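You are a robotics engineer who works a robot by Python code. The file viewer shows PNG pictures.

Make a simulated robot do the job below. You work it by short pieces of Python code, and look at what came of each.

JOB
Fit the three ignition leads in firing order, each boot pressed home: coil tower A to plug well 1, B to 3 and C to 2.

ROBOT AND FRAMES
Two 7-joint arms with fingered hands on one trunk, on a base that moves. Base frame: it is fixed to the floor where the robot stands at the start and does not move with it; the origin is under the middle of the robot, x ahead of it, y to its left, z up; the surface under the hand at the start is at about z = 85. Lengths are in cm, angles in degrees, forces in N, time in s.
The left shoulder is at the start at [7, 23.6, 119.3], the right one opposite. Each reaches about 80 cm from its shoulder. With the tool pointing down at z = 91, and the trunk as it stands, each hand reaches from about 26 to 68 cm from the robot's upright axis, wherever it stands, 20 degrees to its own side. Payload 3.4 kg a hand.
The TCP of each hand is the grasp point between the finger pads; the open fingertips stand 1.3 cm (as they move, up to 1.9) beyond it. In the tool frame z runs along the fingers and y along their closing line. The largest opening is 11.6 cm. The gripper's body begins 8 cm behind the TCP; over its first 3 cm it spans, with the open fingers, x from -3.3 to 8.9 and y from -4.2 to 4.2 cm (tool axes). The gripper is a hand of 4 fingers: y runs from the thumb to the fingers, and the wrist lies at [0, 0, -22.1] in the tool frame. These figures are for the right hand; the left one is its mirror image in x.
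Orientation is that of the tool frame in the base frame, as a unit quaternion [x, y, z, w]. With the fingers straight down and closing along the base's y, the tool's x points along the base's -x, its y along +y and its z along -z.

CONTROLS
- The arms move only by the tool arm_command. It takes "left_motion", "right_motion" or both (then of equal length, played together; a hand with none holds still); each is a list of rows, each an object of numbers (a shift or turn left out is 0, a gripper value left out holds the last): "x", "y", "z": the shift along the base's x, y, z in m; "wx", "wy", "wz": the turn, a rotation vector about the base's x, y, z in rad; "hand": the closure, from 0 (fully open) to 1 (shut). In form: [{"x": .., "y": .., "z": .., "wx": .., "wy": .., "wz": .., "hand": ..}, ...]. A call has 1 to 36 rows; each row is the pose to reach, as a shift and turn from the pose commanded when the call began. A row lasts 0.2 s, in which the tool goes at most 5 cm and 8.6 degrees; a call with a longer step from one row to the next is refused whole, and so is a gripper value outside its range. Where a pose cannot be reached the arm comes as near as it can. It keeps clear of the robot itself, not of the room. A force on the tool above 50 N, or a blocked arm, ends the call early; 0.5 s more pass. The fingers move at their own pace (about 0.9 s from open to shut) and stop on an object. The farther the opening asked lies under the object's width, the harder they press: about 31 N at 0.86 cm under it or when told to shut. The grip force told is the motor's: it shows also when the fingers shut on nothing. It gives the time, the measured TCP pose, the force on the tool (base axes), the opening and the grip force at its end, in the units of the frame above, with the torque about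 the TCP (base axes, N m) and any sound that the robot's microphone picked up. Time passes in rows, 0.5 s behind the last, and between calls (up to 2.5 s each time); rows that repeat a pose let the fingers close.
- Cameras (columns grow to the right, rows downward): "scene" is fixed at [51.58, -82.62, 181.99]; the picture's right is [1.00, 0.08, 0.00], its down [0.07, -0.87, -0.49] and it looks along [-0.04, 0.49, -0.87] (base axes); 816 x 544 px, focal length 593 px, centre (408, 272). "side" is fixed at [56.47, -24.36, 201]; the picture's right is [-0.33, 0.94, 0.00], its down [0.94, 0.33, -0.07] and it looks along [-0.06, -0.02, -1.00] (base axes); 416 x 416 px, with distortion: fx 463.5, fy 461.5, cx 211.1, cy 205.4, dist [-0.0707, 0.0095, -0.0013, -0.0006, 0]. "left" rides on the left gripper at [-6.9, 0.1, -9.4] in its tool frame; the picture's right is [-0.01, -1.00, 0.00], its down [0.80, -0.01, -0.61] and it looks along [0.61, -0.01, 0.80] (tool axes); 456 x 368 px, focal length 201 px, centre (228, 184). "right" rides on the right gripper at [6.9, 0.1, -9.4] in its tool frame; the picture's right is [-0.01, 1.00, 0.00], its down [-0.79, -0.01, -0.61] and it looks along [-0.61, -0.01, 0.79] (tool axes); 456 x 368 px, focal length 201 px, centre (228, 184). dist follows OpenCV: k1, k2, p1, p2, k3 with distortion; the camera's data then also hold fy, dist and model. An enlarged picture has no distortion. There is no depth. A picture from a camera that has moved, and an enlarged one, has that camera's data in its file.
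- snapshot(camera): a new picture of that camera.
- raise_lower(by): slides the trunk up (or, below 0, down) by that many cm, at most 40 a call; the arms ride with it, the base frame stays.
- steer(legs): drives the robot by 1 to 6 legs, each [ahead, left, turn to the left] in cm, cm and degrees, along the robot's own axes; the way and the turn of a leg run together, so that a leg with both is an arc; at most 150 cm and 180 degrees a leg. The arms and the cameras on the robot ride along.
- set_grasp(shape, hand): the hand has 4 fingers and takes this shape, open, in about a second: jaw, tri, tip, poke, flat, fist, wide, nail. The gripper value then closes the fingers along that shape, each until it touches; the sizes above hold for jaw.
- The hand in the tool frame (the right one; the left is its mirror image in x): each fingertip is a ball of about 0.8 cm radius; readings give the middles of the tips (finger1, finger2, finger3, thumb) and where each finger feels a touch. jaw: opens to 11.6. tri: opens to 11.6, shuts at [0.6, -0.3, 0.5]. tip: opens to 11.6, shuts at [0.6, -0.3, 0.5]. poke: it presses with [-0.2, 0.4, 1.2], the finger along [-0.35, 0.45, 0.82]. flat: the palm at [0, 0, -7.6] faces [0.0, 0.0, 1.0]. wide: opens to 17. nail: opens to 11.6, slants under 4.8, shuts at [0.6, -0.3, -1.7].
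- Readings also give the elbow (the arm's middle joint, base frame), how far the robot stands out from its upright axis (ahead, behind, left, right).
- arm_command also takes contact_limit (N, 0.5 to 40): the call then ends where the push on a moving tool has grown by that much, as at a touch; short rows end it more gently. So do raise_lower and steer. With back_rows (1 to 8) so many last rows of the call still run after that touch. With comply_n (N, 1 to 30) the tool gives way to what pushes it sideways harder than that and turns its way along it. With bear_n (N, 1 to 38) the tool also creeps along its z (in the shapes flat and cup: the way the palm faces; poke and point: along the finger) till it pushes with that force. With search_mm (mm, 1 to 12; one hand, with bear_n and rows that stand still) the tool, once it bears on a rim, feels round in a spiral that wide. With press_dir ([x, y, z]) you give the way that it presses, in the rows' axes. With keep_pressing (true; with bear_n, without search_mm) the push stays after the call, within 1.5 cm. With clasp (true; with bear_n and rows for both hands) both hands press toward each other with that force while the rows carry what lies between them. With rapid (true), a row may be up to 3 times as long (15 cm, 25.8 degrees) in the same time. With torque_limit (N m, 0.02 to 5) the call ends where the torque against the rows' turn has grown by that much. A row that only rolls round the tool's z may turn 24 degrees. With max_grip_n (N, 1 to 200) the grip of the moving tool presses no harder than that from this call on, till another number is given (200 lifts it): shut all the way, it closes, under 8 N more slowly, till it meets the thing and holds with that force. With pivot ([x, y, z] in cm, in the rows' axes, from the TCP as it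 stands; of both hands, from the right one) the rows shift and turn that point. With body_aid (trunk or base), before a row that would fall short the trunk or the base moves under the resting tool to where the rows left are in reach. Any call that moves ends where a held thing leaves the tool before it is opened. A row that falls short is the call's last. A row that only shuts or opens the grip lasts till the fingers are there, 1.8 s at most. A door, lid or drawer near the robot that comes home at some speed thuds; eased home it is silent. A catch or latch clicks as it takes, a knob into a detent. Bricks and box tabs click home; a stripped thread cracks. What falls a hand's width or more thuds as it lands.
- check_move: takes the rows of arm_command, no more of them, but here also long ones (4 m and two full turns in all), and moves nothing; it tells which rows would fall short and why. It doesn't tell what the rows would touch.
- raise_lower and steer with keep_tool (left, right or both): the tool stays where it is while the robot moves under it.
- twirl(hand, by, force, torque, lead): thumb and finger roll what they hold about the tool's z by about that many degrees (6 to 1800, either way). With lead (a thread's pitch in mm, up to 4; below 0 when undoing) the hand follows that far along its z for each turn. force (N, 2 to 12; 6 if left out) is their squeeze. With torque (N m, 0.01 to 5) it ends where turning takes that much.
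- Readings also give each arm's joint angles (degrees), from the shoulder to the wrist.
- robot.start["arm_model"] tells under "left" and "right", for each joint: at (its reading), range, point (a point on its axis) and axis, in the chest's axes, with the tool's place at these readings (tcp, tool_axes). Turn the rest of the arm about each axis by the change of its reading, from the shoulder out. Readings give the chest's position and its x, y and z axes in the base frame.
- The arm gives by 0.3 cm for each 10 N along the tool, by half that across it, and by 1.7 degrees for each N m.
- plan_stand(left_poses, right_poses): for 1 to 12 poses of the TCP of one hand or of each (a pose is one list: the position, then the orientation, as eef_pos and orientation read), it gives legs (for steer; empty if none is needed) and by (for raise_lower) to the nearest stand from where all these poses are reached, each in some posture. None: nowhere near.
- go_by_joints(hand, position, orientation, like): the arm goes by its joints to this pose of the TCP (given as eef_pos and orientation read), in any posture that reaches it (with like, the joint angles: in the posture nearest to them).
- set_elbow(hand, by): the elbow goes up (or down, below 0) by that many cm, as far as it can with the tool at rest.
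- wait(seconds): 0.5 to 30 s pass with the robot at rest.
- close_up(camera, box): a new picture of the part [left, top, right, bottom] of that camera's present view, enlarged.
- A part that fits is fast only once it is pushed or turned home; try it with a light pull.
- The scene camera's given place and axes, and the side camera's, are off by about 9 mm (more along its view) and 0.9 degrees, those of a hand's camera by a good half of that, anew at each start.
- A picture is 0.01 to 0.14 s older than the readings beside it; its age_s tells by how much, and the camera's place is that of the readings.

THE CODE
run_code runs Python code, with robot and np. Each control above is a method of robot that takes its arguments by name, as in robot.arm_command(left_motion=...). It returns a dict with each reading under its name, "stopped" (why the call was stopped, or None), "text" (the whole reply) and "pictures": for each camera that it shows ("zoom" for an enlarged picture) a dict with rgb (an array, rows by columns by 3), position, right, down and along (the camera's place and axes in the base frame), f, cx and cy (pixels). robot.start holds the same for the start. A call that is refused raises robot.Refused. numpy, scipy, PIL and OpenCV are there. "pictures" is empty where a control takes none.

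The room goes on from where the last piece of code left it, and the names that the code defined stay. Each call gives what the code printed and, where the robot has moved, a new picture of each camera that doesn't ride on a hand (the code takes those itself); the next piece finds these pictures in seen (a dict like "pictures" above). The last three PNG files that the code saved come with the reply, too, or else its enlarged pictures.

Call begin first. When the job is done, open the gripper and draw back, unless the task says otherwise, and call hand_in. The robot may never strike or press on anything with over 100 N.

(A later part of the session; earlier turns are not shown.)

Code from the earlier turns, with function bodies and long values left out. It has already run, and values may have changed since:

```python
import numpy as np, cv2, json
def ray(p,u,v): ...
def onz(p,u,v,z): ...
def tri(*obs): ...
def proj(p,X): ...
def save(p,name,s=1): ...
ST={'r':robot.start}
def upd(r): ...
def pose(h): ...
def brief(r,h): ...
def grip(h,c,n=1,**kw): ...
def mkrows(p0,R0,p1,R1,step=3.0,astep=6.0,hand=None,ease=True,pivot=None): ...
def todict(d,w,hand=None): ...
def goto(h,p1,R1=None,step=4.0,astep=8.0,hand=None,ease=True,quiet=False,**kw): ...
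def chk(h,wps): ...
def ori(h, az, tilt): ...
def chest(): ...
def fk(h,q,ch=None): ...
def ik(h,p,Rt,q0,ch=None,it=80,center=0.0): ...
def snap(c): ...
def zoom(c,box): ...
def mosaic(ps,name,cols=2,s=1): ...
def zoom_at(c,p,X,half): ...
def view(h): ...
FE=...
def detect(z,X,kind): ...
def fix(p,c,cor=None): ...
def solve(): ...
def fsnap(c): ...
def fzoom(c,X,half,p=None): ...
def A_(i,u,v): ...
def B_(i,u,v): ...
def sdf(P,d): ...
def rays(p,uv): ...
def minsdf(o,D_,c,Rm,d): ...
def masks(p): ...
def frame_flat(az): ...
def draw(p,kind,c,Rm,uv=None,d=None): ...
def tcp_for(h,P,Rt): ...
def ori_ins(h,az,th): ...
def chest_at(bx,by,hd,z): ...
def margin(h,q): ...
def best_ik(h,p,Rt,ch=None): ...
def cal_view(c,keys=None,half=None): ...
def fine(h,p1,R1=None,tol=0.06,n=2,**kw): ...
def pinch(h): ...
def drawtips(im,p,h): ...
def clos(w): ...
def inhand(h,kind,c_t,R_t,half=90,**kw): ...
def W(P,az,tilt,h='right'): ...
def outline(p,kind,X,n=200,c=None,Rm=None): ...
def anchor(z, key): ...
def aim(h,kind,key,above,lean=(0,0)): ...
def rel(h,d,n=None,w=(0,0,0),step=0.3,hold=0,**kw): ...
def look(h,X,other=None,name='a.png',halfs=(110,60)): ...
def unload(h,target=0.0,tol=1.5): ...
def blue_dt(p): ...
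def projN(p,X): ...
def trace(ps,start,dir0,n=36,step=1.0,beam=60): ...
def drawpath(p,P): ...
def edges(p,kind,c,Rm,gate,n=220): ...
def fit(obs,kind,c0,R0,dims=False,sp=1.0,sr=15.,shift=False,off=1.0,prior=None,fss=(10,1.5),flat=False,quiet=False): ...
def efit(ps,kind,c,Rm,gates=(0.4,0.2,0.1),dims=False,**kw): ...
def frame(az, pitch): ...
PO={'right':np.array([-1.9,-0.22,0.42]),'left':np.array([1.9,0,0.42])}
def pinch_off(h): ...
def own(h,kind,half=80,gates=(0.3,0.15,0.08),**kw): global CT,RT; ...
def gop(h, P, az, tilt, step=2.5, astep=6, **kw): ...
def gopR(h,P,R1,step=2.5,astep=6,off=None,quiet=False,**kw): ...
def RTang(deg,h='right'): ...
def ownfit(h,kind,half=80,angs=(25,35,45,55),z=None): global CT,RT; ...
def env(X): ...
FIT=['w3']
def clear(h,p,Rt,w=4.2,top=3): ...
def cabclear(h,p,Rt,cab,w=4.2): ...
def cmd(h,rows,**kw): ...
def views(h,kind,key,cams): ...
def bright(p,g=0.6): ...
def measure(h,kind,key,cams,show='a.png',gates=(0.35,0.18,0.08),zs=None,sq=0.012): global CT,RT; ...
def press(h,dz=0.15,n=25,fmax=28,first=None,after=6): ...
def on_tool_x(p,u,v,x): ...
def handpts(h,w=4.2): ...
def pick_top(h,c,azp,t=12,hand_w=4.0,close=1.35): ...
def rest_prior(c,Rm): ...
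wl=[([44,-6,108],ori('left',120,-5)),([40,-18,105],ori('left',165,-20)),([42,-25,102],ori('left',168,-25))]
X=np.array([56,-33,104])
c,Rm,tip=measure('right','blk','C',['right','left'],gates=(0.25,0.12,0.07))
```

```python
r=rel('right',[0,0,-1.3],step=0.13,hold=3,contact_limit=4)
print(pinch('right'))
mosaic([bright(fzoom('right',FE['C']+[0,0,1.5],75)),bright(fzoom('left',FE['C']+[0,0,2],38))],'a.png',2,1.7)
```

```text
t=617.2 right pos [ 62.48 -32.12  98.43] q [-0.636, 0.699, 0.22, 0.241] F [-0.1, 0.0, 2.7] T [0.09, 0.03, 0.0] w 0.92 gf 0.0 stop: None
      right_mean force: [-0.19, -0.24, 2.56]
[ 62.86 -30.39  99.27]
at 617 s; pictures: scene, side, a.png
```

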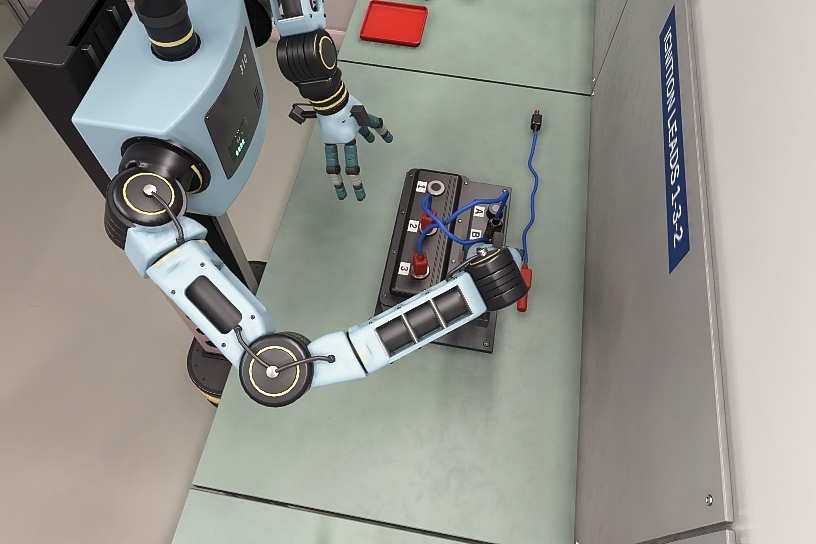

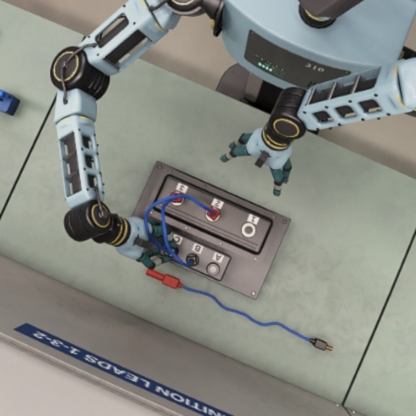

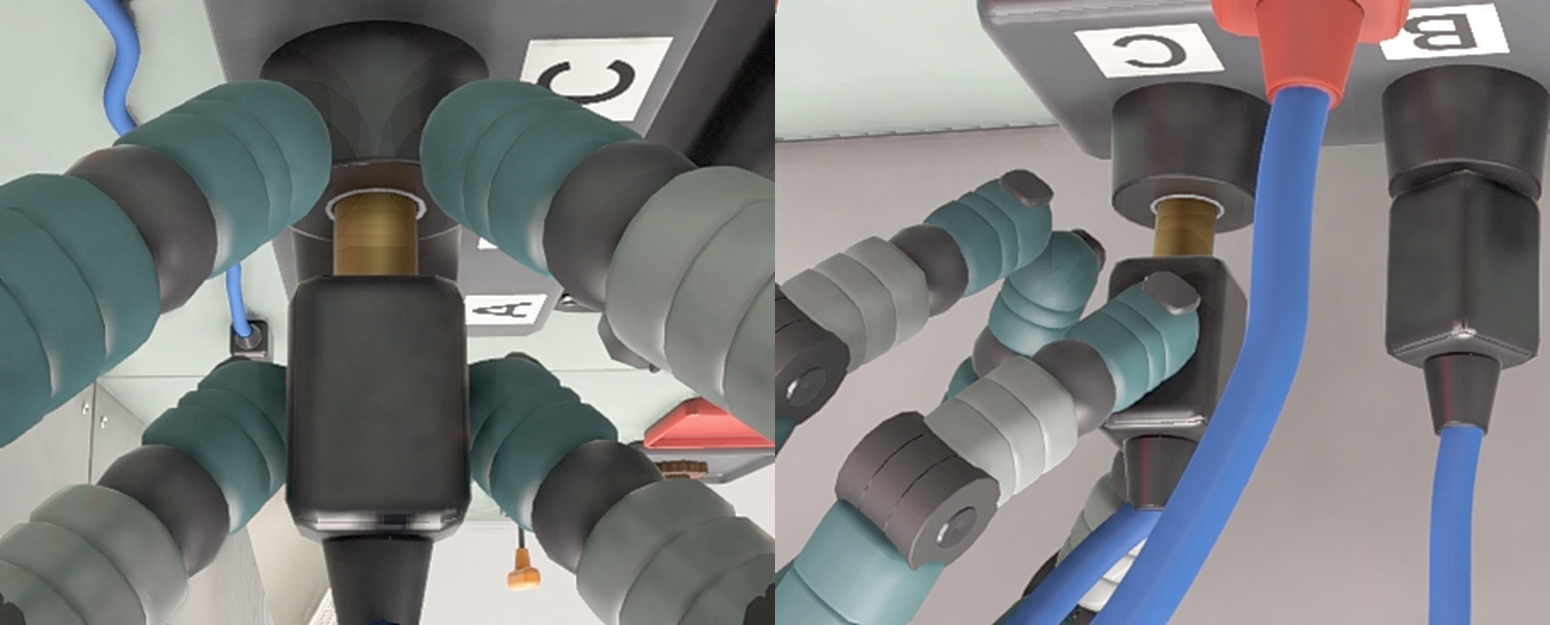

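```python
r=cmd('right',[{'hand':clos(0.5)}]*2+[{'hand':1.0}]*3);brief(r,'right');print(r['right_touch'],r['right_fingertips'],r['right_mean force'])
r=press('right',dz=0.2,fmax=25,after=5)
print(r['right_touch'],r['right_fingertips'])
mosaic([bright(fzoom('right',FE['C']+[0,0,1.5],75)),bright(fzoom('left',FE['C']+[0,0,2],38))],'a.png',2,1.7)
```

```text
t=623.4 right pos [ 62.47 -32.13  98.4 ] q [-0.636, 0.699, 0.22, 0.241] F [0.6, 0.1, 1.7] T [0.07, 0.02, -0.01] w 0.86 gf 31.5 stop: None
[None, [-1.86, 1.12, 0.5], [-1.85, -1.07, 0.49], None] [[1.87, 0.39, 0.07], [-1.83, 1.49, 0.44], [-1.84, -1.48, 0.51], [1.85, -0.52, 0.13]] [0.26, 0.03, 2.45]
  pinch [ 62.85 -30.41  99.04] F [0.42, 0.57, 4.59] T [0.09, -0.01, 0.03] w 0.86 
  pinch [ 62.86 -30.26  98.83] F [0.72, -0.1, 3.5] T [0.05, -0.01, -0.01] w 0.86 
  pinch [ 62.81 -30.33  98.61] F [0.37, 0.33, 5.07] T [0.04, -0.02, -0.03] w 0.86 
  pinch [ 62.8  -30.34  98.57] F [1.18, 0.12, 5.8] T [0.13, 0.01, -0.03] w 0.86 
  pinch [ 62.98 -30.37  98.43] F [1.43, 0.27, 9.05] T [0.17, -0.03, -0.01] w 0.86 
  pinch [ 62.85 -30.39  98.35] F [1.2, -0.26, 11.8] T [0.2, -0.06, -0.01] w 0.86 
  pinch [ 62.81 -30.36  98.25] F [1.27, -0.17, 14.57] T [0.26, -0.05, -0.02] w 0.87 
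  pinch [ 62.86 -30.29  97.97] F [1.09, 0.26, 11.42] T [0.19, -0.04, 0.0] w 0.87 ['heard: snap']
  pinch [ 62.86 -30.29  97.95] F [1.12, 0.43, 15.22] T [0.25, -0.05, -0.05] w 0.87 
  pinch [ 62.9  -30.35  97.97] F [0.8, 0.2, 19.02] T [0.35, -0.03, 0.01] w 0.87 
  pinch [ 62.9  -30.35  97.95] F [1.16, 0.72, 21.58] T [0.36, -0.06, -0.02] w 0.87 
  pinch [ 62.89 -30.35  97.94] F [1.58, 0.43, 23.63] T [0.43, -0.04, -0.01] w 0.87 
  pinch [ 62.8  -30.28  97.87] F [1.99, 0.07, 29.07] T [0.49, -0.07, -0.03] w 0.88 
[None, [-1.88, 1.07, 0.5], [-1.9, -1.1, 0.54], None] [[1.87, 0.39, 0.07], [-1.83, 1.49, 0.44], [-1.84, -1.48, 0.51], [1.85, -0.52, 0.13]]
at 639 s; pictures: scene, side, a.png
```

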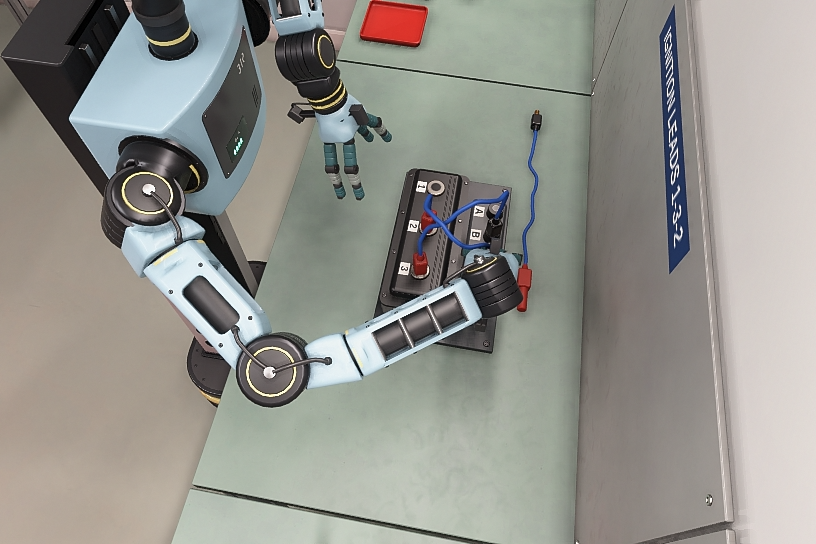

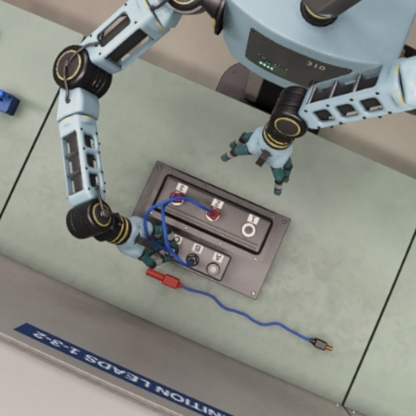

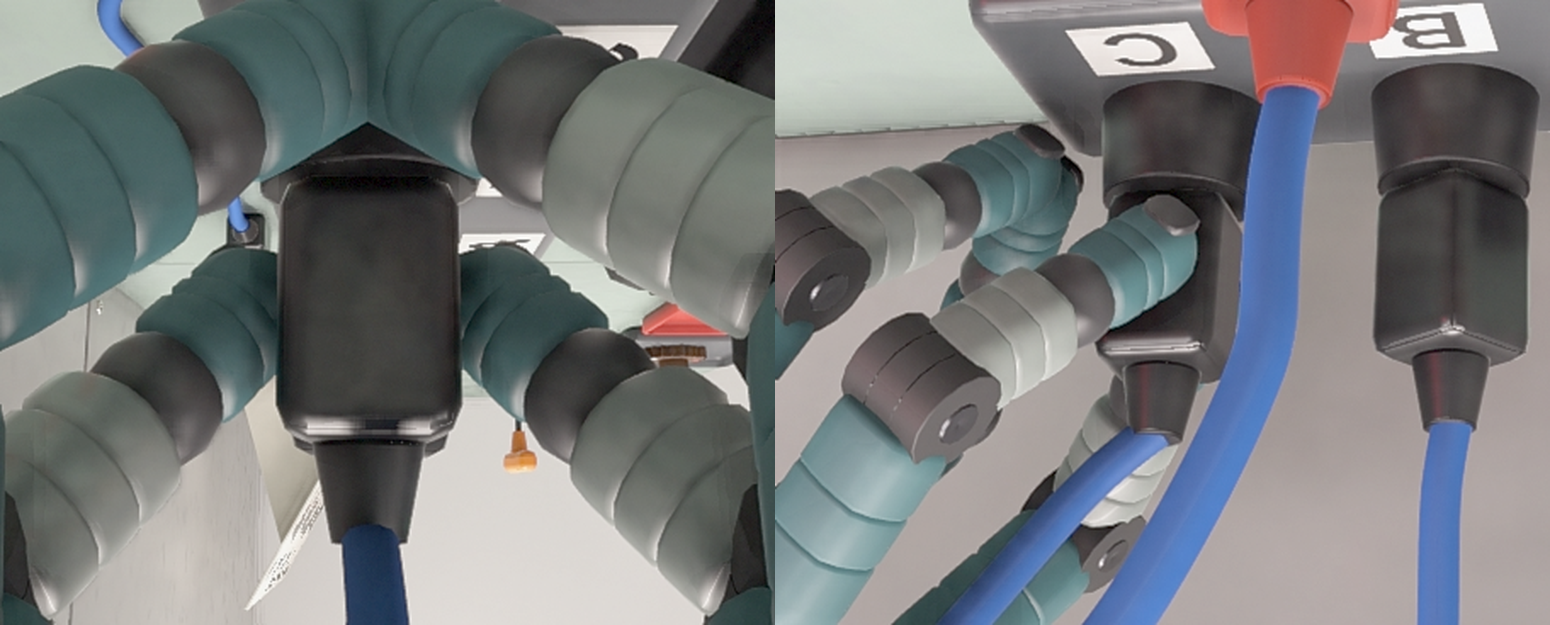

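```python
unload('right');unload('right',-5);unload('right',0)
r=grip('right',clos(3.6),3);brief(r,'right');print(r.get('right_touch'))
rel('right',[-0.1,-1.8,0.6],step=0.5)
rel('right',[0,-8,1],step=1.2,contact_limit=4)
gop('right',[63,-52,102],-95,-25,contact_limit=4)
FIT.append('C')
X=np.array([56,-33,104]);a=fzoom('scene',X,130);b=fzoom('side',X,70)
mosaic([a,b],'a.png',2,1.2)
```

```text
pinch [ 62.92 -30.33  97.84] F [0.83, -1.11, 17.37] []
  pinch [ 62.83 -30.38  98.04] F [0.46, 0.21, 4.61] []
  pinch [ 62.83 -30.38  98.06] F [0.55, 0.41, 0.37] []
  pinch [ 62.96 -30.31  98.07] F [-0.8, -1.9, -6.44] []
  pinch [ 62.97 -30.3   98.06] F [-0.74, -1.28, -3.03] []
  pinch [ 62.95 -30.31  98.03] F [-0.17, 0.25, 1.18] []
t=649.7 right pos [ 62.56 -32.02  97.01] q [-0.636, 0.7, 0.22, 0.24] F [-0.1, -0.4, 0.7] T [-0.02, 0.03, -0.02] w 3.68 gf 0.1 stop: None
None
t=651.0 right pos [ 62.44 -33.75  97.68] q [-0.636, 0.699, 0.22, 0.242] F [-0.4, -0.3, 0.5] T [-0.02, 0.01, 0.01] w 3.67 gf 0.0 stop: None
t=654.7 right pos [ 62.41 -41.86  98.72] q [-0.635, 0.7, 0.219, 0.241] F [0.1, -0.7, 0.3] T [-0.02, 0.02, -0.01] w 3.67 gf 0.0 stop: None
t=660.2 pinch [ 63.05 -52.1  101.91] F [0.1, -1.2, 0.1] w 3.67 gf 0.1 aerr 0.4 [ 74  49 -56  63 -85  99  14] None
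at 660 s; pictures: scene, side, a.png
```

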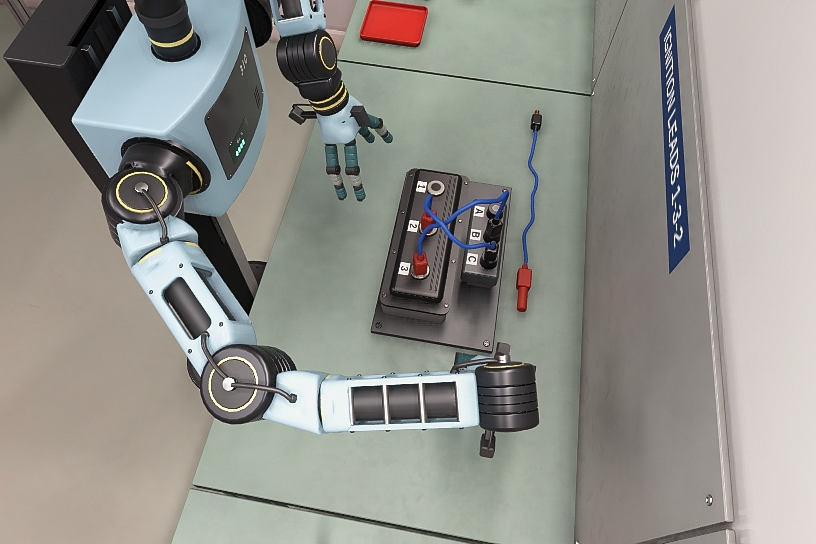

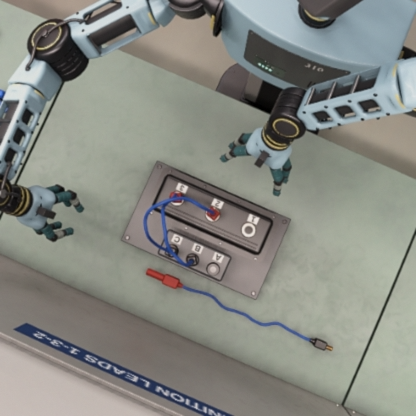

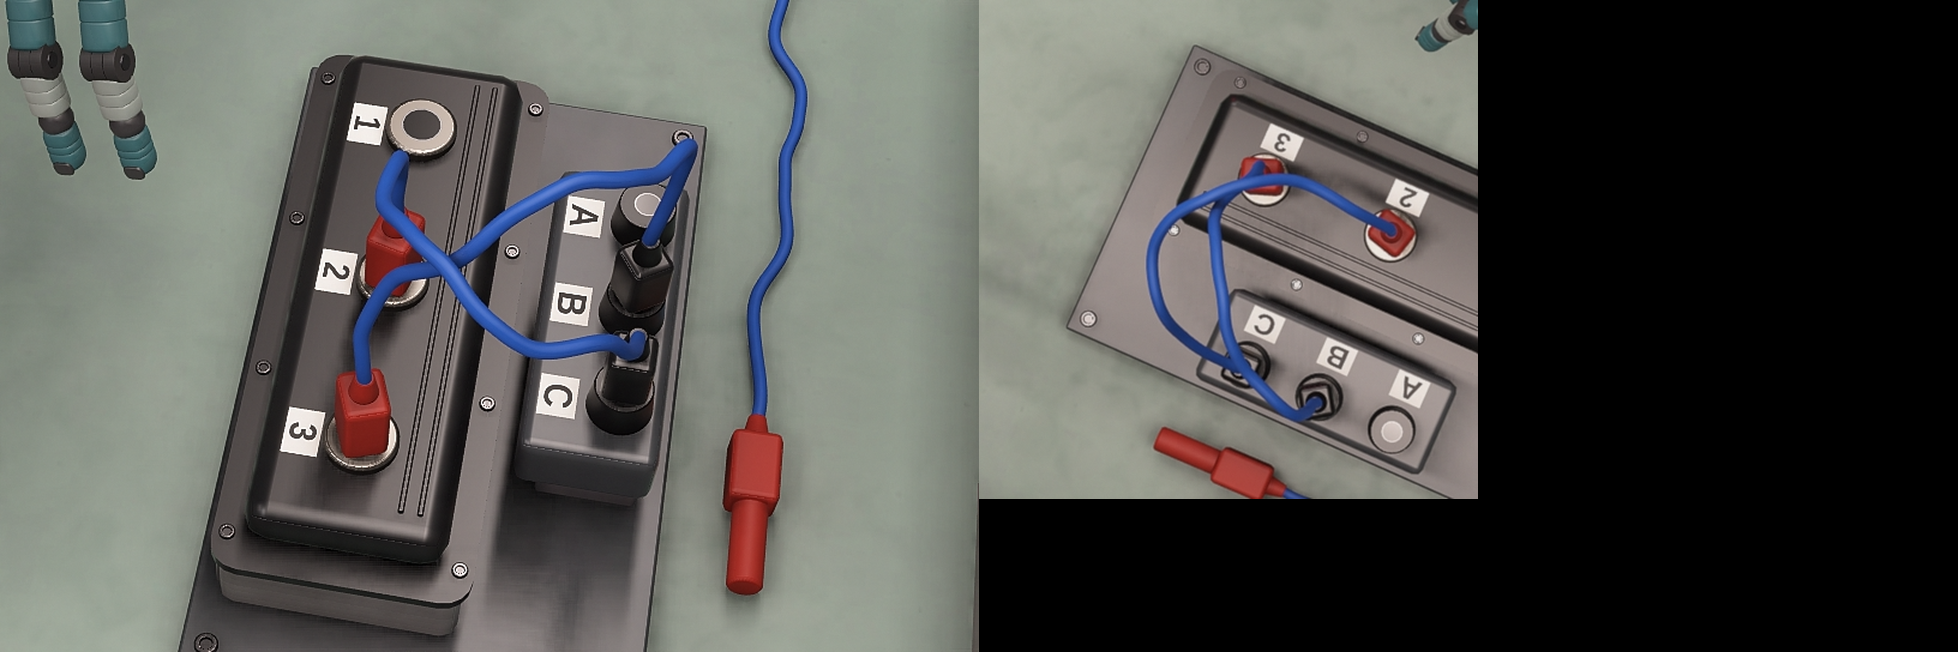

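```python
gop('right',[48,-62,108],-95,0)
goto('left',[42,-4,109],ori('left',130,-5))
goto('left',[50,4,109],ori('left',86,0))
r=upd(robot.steer(legs=[[3,10,0]],contact_limit=10));print(r['stopped'],r['robot x, y, heading'],r['right_eef_pos'],r['left_eef_pos'],r['left_joint angles'])
P=np.array([72.8,11.2,86.05])
print(chk('left',[W(P+[0,2,8],86,8,'left'),W(P,86,12,'left'),W([73,28,87],88,8,'left'),W([62,28,87],100,8,'left'),W([46,20.8,87],127,8,'left')])['text'])
gop('left',P+[0,2,8],86,8,hand=clos(4.2))
z=fzoom('left',P,55)
c,Rm,d,ob=efit([z],'blk',np.array([72.8,11.2,86.02]),frame_flat(86),gates=(0.6,0.3,0.15,0.08),flat=True);azp=np.degrees(np.arctan2(Rm[1,2],Rm[0,2]));print(c,azp)
zt=fzoom('left',pose('left')[0],100)
mosaic([draw(z,'blk',c,Rm,ob[0][1]),drawtips(zt['rgb'].copy(),zt,'left'),fsnap('left')],'a.png',3,1.4)
```

```text
t=662.9 pinch [ 48.01 -61.98 108.02] F [-0.5, -1.1, 0.2] w 3.68 gf 0.0 aerr 0.2 [ 76  79 -53 100 -89 112  22] None 
t=665.1 left pos [ 42.23  -4.17 108.88] q [0.905, -0.422, 0.039, 0.021] F [0.3, -0.1, 0.0] T [-0.02, 0.0, 0.01] w 11.59 gf 0.1 stop: None
   err [ 0.23 -0.17 -0.12] 0.3 deg joints [146.6, 56.7, -121.2, 135.4, -58.7, 78.8, 112.7]
t=668.3 left pos [ 49.97   4.05 109.06] q [-0.683, 0.731, -0.001, -0.002] F [1.4, 0.0, 1.3] T [-0.01, 0.0, -0.03] w 11.59 gf 0.0 stop: None
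   err [-0.03  0.05  0.06] 0.3 deg joints [139.3, 62.1, -122.8, 118.2, -65.6, 90.7, 49.8]
None [12.0, -8.24, -3.8] [51.14, -54.1, 108.43] [53.58, 13.94, 108.99] [139.3, 62.1, -122.8, 118.2, -65.6, 90.7, 49.8]
every row is in reach
left fingertips at the last pose, as now bent (base frame): [[38.4, 19.8, 87.5], [40.7, 16.8, 86.9], [51.2, 24.8, 87.0], [49.0, 27.8, 87.5]]
t=674.6 pinch [72.81 13.19 93.99] F [0.0, 0.2, -0.1] w 4.17 gf 0.1 aerr 0.2 [ 105   31 -123   65  -74   78   29] None 
  fit: med |e| 0.022 cm, inliers 1.00 
[73.2  11.52 86.02] 86.25550677340333
at 675 s; pictures: scene, side, a.png
```

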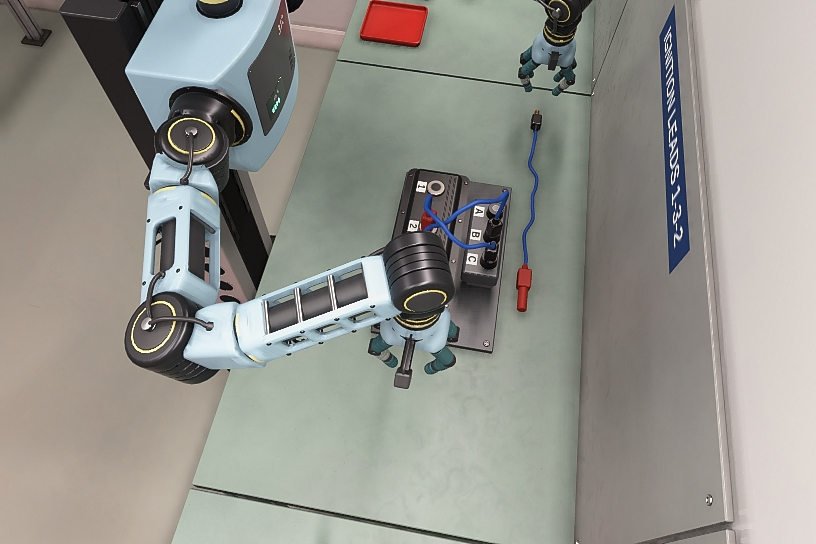

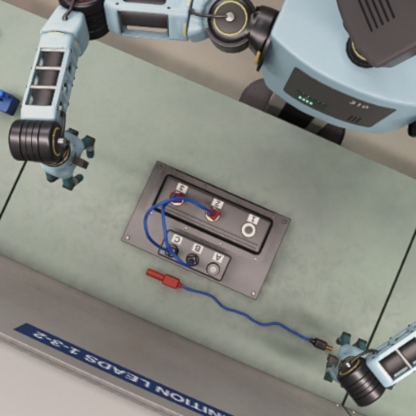

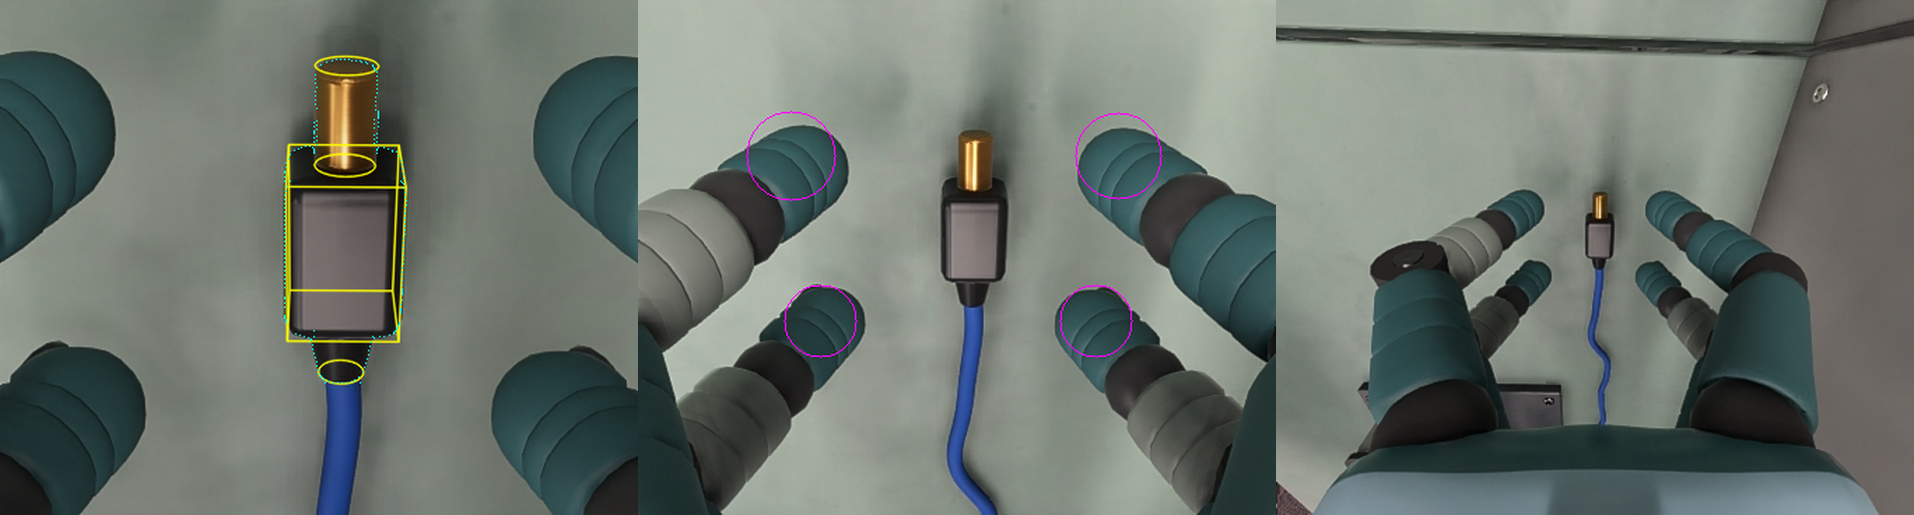

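```python
PO['left']=np.array([1.9,-0.05,0.42])
pick_top('left',c,azp)
rel('left',[0,0,1.0],step=0.5)
gop('left',[73.5,28,87.2],88,10,step=1.5,contact_limit=5)
mosaic([fzoom('side',np.array([68,-5,86]),90),fsnap('left')],'a.png',2,1.7)
```

```text
t=676.1 pinch [73.17 11.62 87.63] F [-0.4, -1.5, -1.6] w 4.06 gf 0.1 aerr 0.3 [  98   24 -125   59  -77   74   32] None 
t=677.5 pinch [73.27 11.45 85.93] F [-0.1, 0.5, 0.9] w 4.06 gf 0.0 aerr 0.3 [  96   23 -125   58  -78   72   33] None 
t=679.9 left pos [73.33 13.22 86.72] q [-0.679, 0.726, 0.071, 0.079] F [0.3, -1.0, 1.3] T [0.01, -0.05, 0.03] w 1.59 gf 10.2 stop: None
[[-1.49, 0.19, 0.71], [1.85, 0.99, 0.4], [1.82, -1.24, 0.43], [-1.53, -0.41, 0.46]] [[-1.94, 0.32, -0.02], [1.94, 1.67, 0.39], [1.9, -1.66, 0.4], [-1.9, -0.69, 0.05]]
t=681.0 left pos [73.38 13.11 87.91] q [-0.679, 0.726, 0.071, 0.079] F [-0.4, -0.2, -0.7] T [0.01, 0.03, -0.04] w 1.71 gf 12.4 stop: None
t=688.4 pinch [73.34 28.08 87.13] F [0.6, 0.3, -0.8] w 1.65 gf 10.1 aerr 0.2 [  96   41 -124   54  -78   71   13] None
at 688 s; pictures: scene, side, a.png
```

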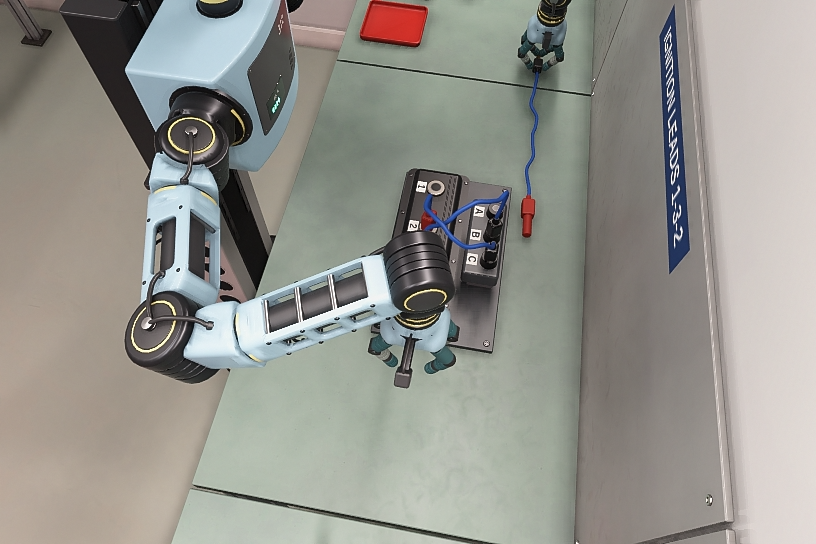

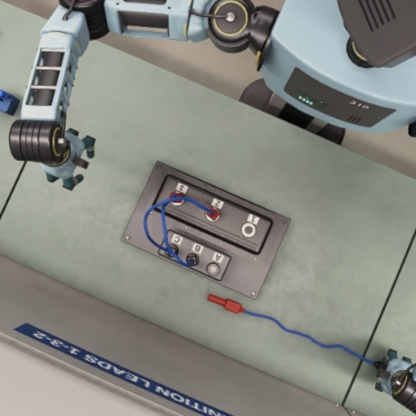

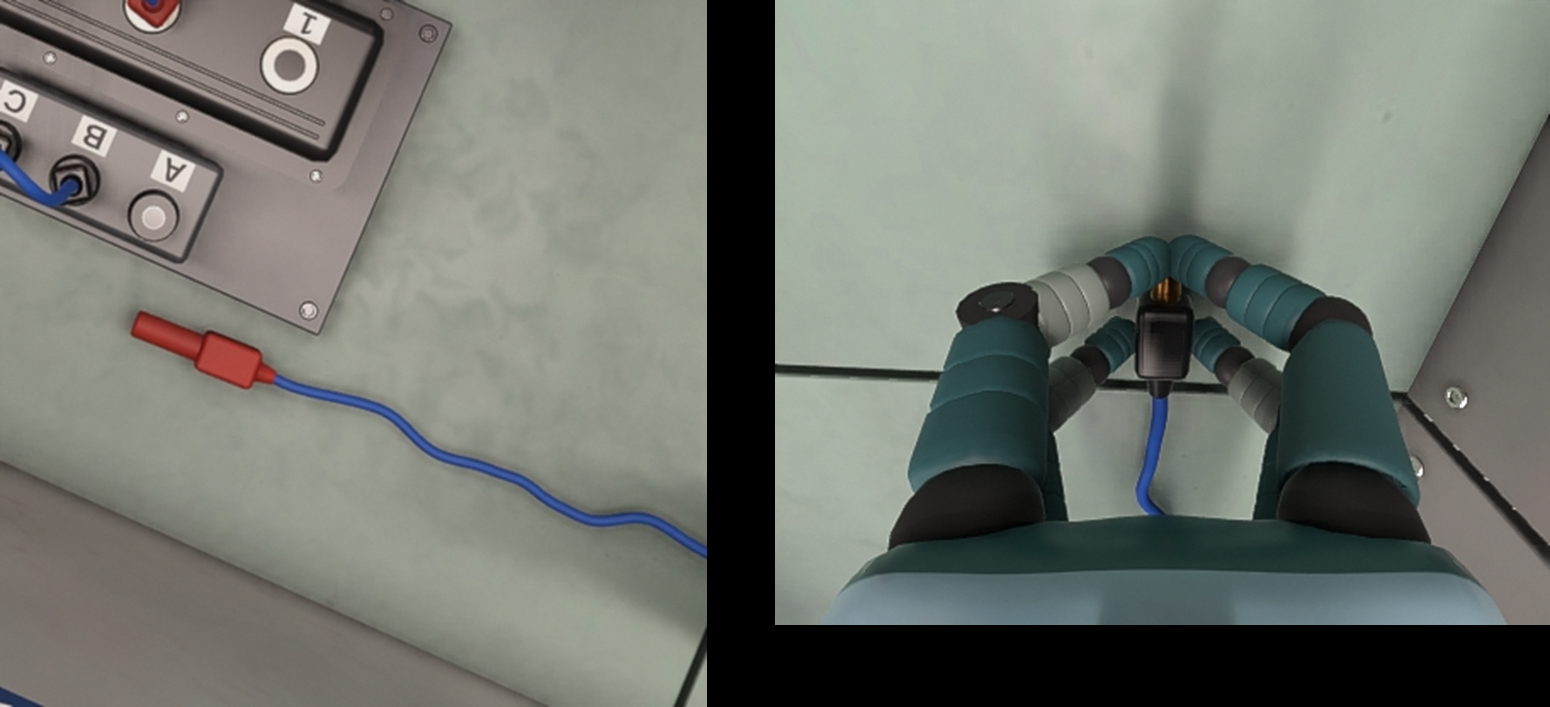

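```python
import inspect
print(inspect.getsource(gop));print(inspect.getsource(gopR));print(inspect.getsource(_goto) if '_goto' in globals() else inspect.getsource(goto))
print(pinch('left'),pose('left')[0],ST['r']['left_width'])
s=fsnap('scene');sd=fsnap('side');l=fsnap('left')
mosaic([s],'a.png',1,1.5);mosaic([sd,l],'b.png',2,2)
```

```text
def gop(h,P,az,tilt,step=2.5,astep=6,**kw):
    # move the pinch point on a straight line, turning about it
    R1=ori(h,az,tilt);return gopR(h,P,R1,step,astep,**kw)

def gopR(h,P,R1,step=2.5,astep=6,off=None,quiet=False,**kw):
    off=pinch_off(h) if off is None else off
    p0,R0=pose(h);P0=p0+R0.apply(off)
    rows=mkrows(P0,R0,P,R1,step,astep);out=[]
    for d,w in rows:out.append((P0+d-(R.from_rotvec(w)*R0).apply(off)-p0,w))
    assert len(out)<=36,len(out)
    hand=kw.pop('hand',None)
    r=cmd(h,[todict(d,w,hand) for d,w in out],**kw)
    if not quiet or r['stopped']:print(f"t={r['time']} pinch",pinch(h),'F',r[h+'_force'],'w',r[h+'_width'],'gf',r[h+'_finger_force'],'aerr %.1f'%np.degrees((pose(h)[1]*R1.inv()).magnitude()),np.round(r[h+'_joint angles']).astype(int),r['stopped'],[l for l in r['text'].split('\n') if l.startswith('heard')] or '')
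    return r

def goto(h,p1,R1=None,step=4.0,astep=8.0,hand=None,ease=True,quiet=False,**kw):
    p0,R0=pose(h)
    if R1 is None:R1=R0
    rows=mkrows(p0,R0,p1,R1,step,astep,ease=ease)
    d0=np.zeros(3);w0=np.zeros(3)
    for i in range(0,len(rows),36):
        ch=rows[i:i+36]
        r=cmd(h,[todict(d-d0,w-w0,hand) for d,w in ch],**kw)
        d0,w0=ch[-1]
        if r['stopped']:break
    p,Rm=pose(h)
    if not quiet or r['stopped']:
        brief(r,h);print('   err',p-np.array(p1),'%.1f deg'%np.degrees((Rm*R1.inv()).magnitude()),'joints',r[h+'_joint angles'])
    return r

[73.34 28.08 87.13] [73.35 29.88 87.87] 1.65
at 688 s; pictures: a.png, b.png
```

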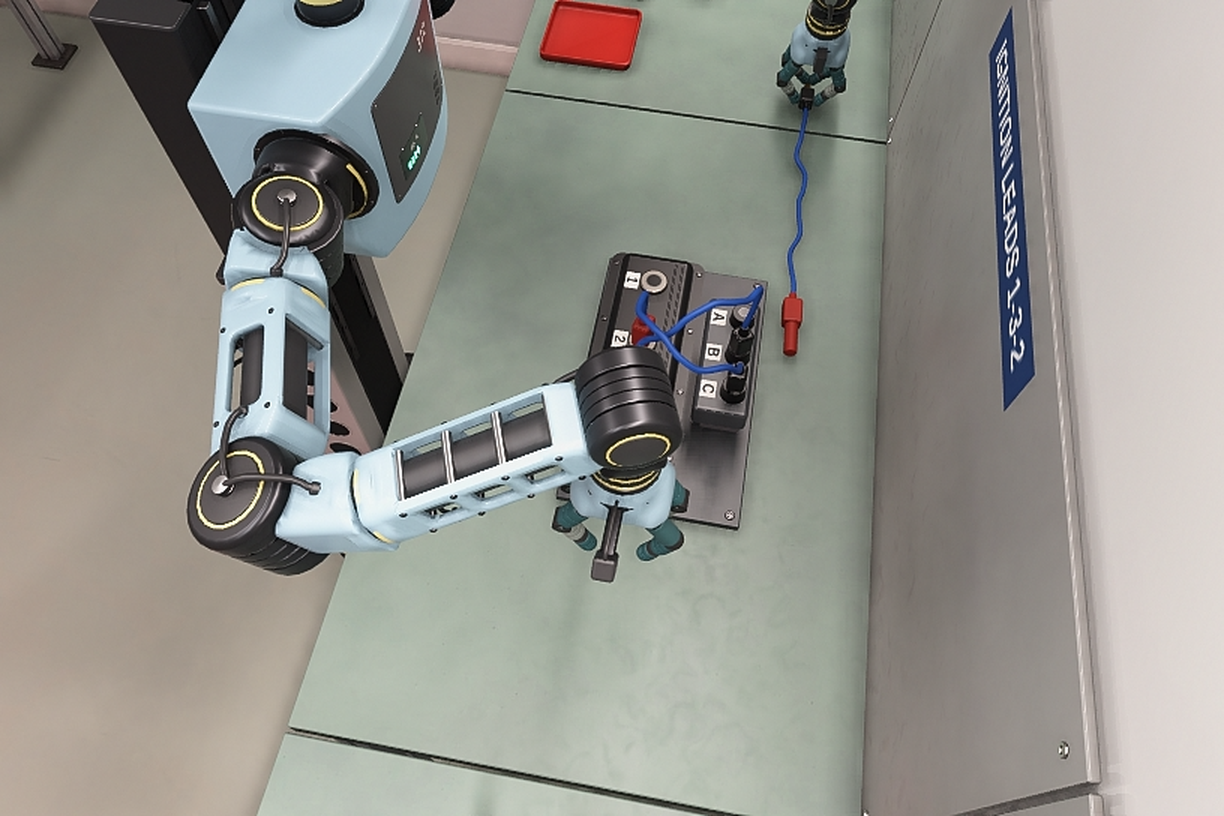

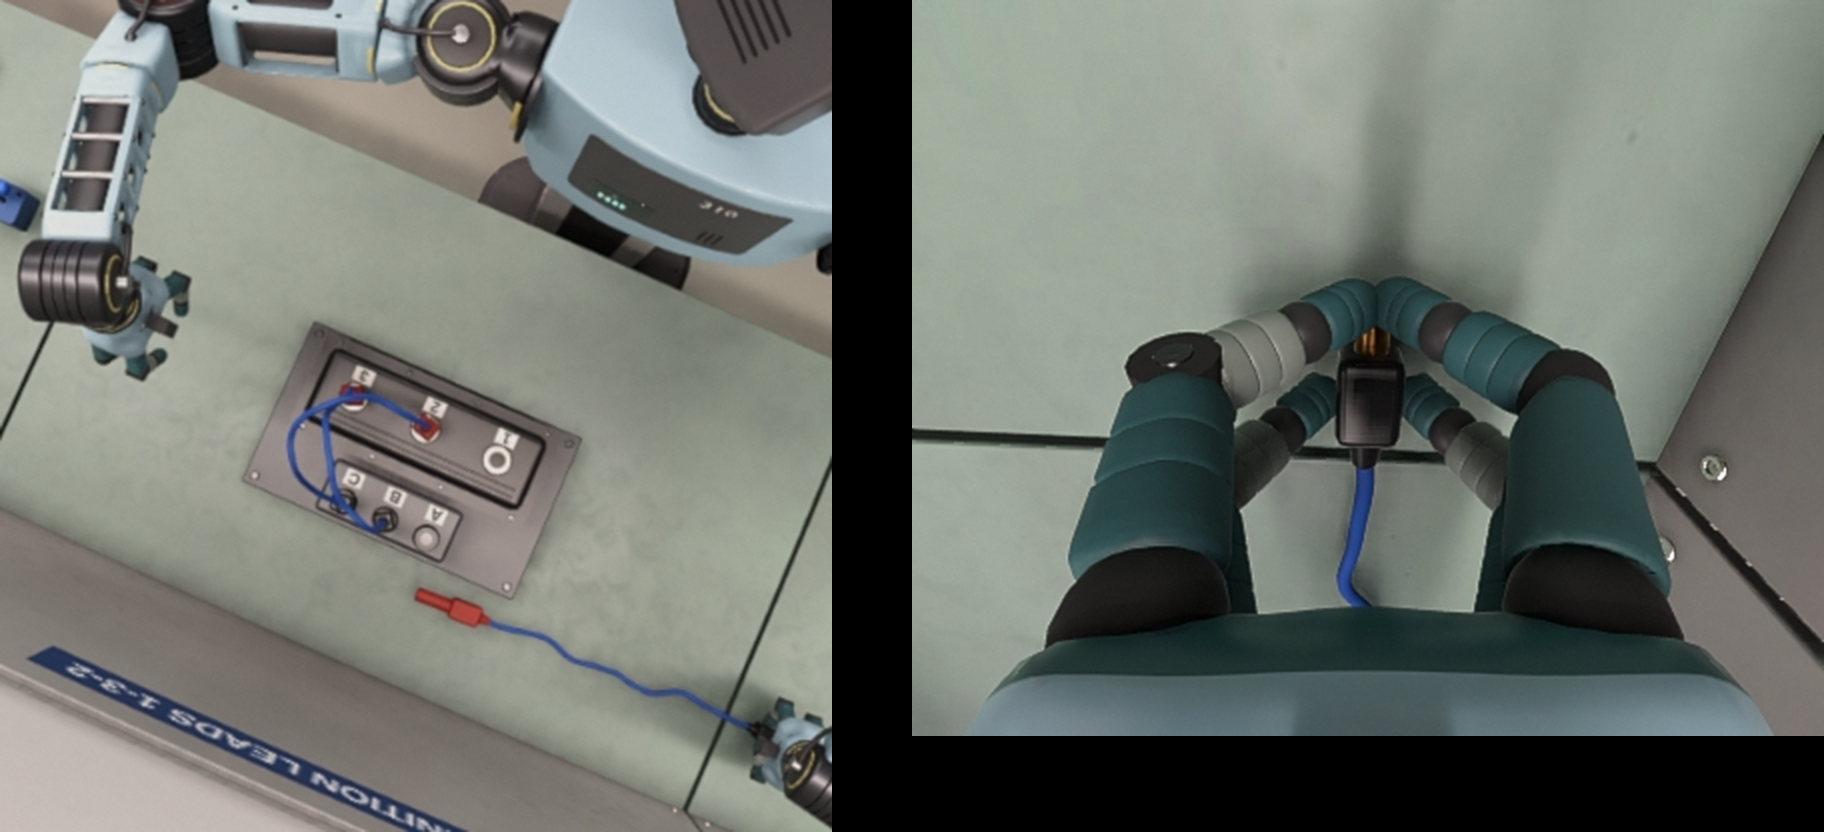

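```python
h='left'
gop(h,np.array([62,28.2,87.1]),100,10,step=1.5,contact_limit=5)
gop(h,np.array([52,24.7,87.1]),116,10,step=1.5,contact_limit=5)
z=fzoom('side',np.array([62,0,86.]),110);mosaic([z],'a.png',1,2)
```

```text
t=694.0 pinch [62.12 28.22 87.11] F [-0.1, -0.2, -0.3] w 1.72 gf 13.0 aerr 0.5 [ 103   65 -124   93  -93   75   42] None 
t=699.3 pinch [51.97 24.73 87.16] F [0.7, -0.3, -0.9] w 1.72 gf 12.0 aerr 0.6 [ 104   81 -122  120 -101   82   71] None
at 699 s; pictures: scene, side, a.png
```

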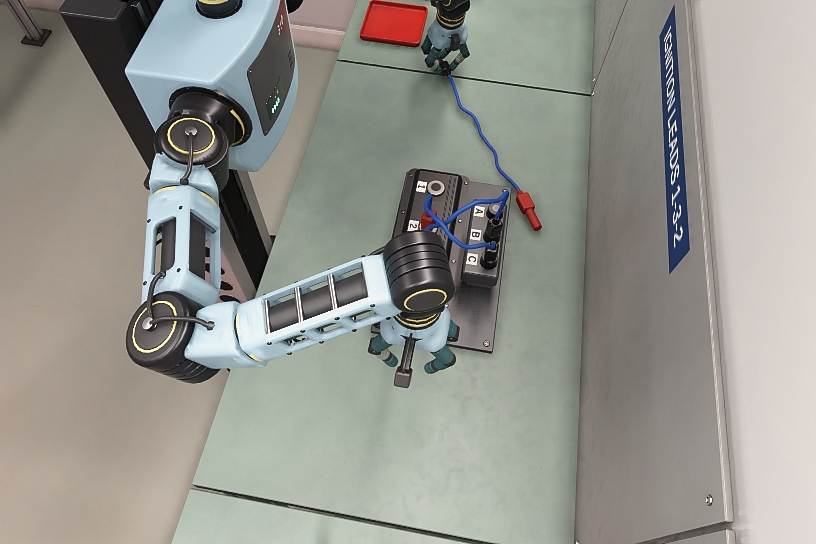

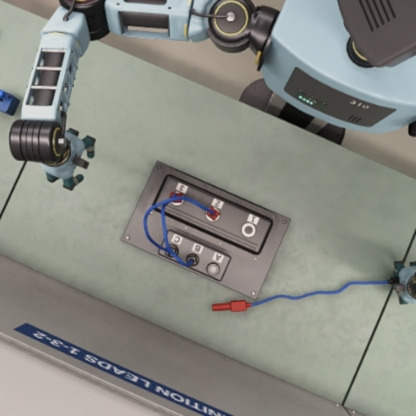

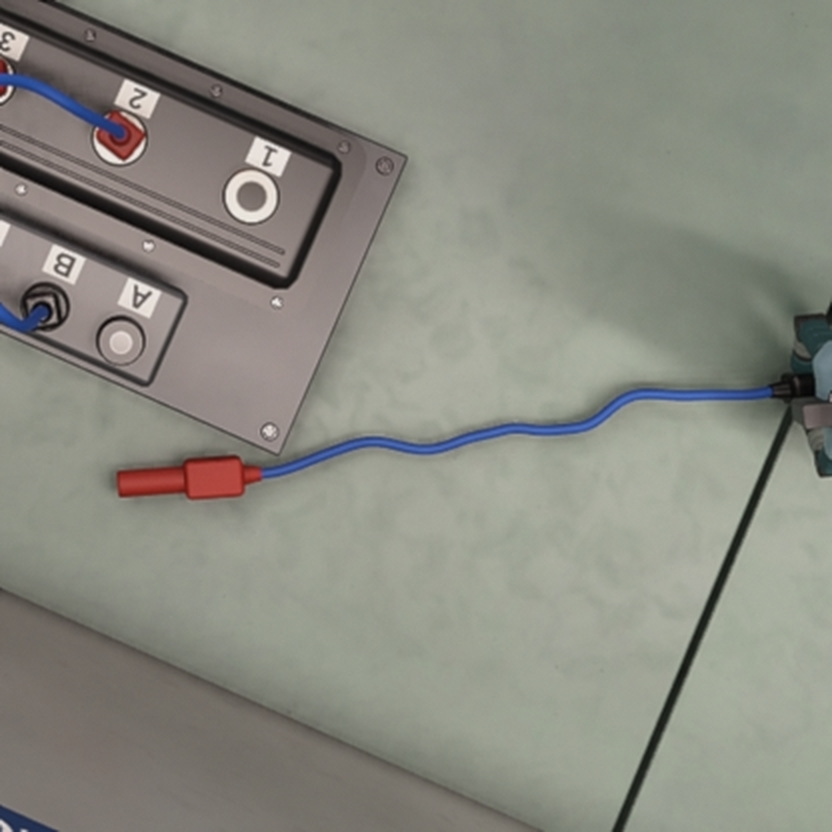

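```python
gop(h,np.array([46.3,21.0,86.9]),125,10,step=1.2,contact_limit=5)
z=fzoom('side',np.array([62,0,86.]),110);l=fsnap('left');mosaic([z,l],'a.png',2,2)
```

```text
t=702.8 pinch [46.27 20.89 86.75] F [-0.7, -1.1, -0.9] w 1.72 gf 11.8 aerr 0.5 [ 101   84 -122  133 -104   84   89] None
at 703 s; pictures: scene, side, a.png
```

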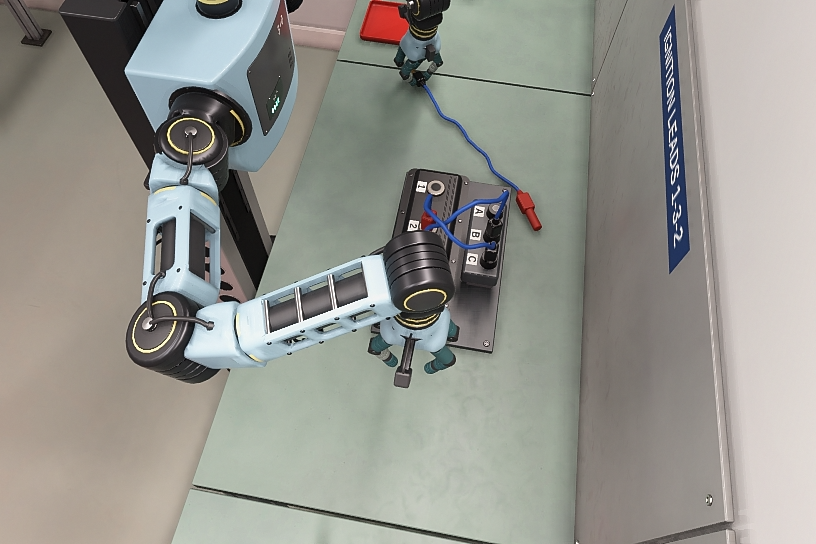

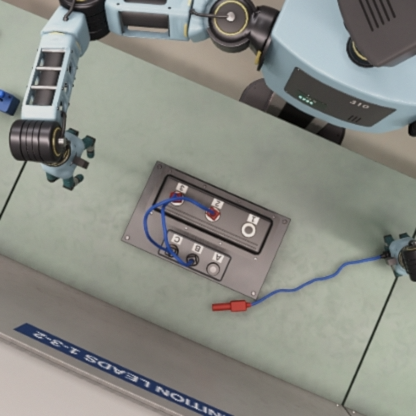

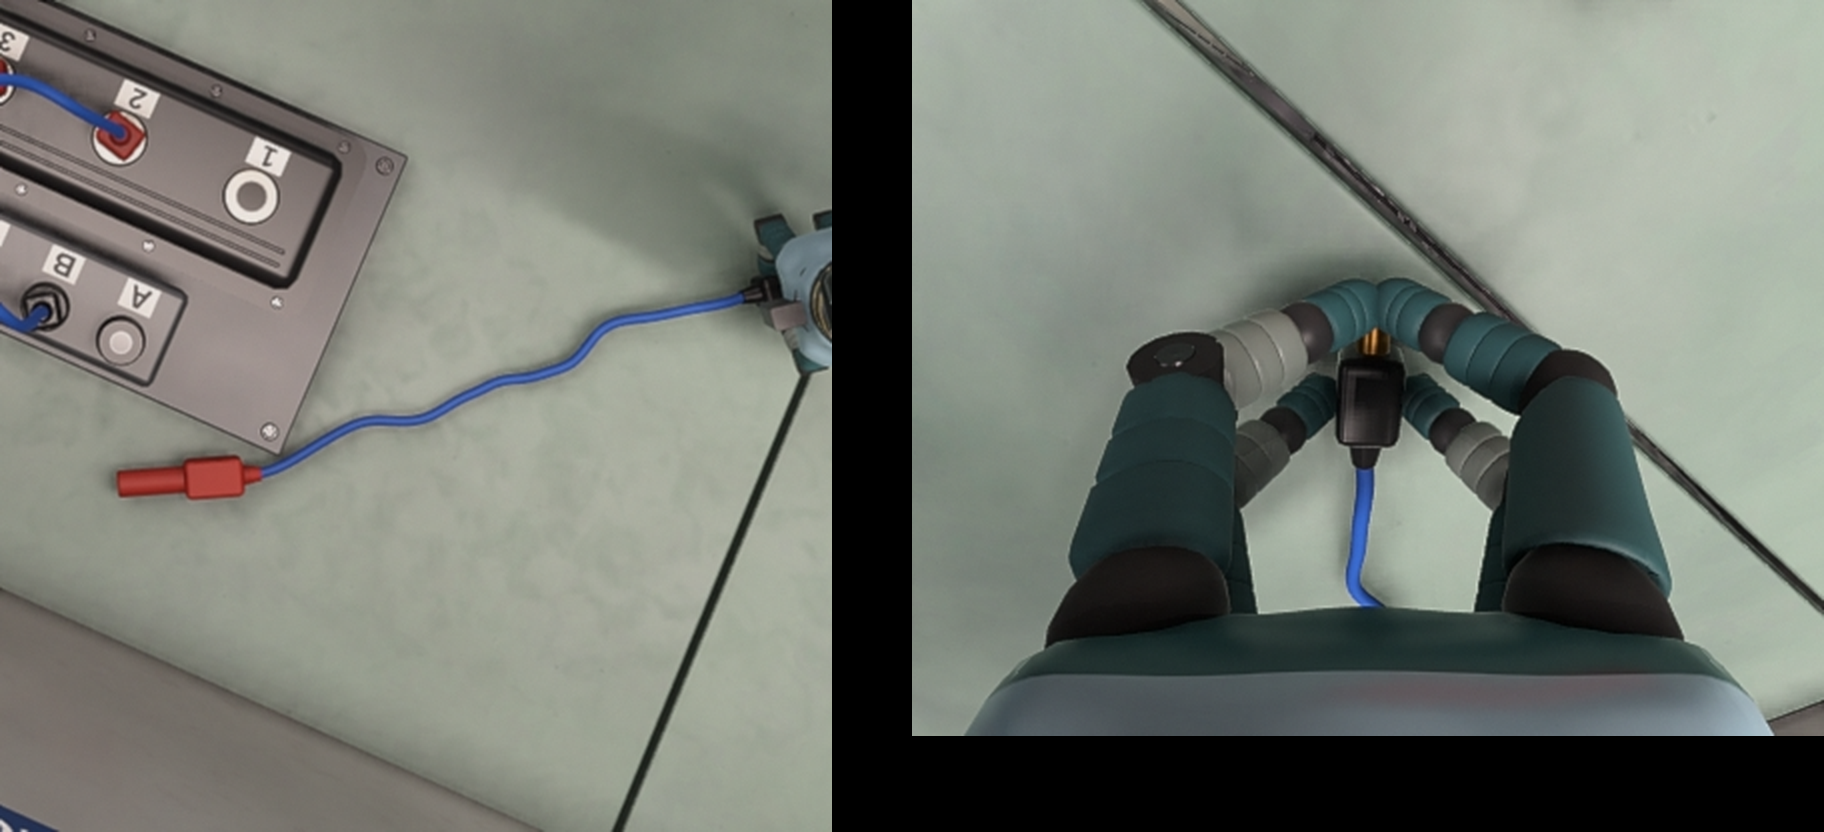

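```python
X0=np.array([70.6,-10.6,86.02])
zs=[fzoom('side',X0,35),fzoom('scene',X0,45)]
ob=[(z,outline(z,'red',X0)) for z in zs]
c,Rm,_=fit(ob,'red',X0,frame_flat(-68),flat=True)
azr=np.degrees(np.arctan2(Rm[1,2],Rm[0,2]));print(c,azr)
mosaic([draw(z,'red',c,Rm,uv) for z,uv in ob],'a.png',2,1)
```

```text
  fit: med |e| 0.026 cm, inliers 0.90 
[ 70.6  -11.01  86.13] -66.90294899129925
at 703 s; pictures: a.png
```

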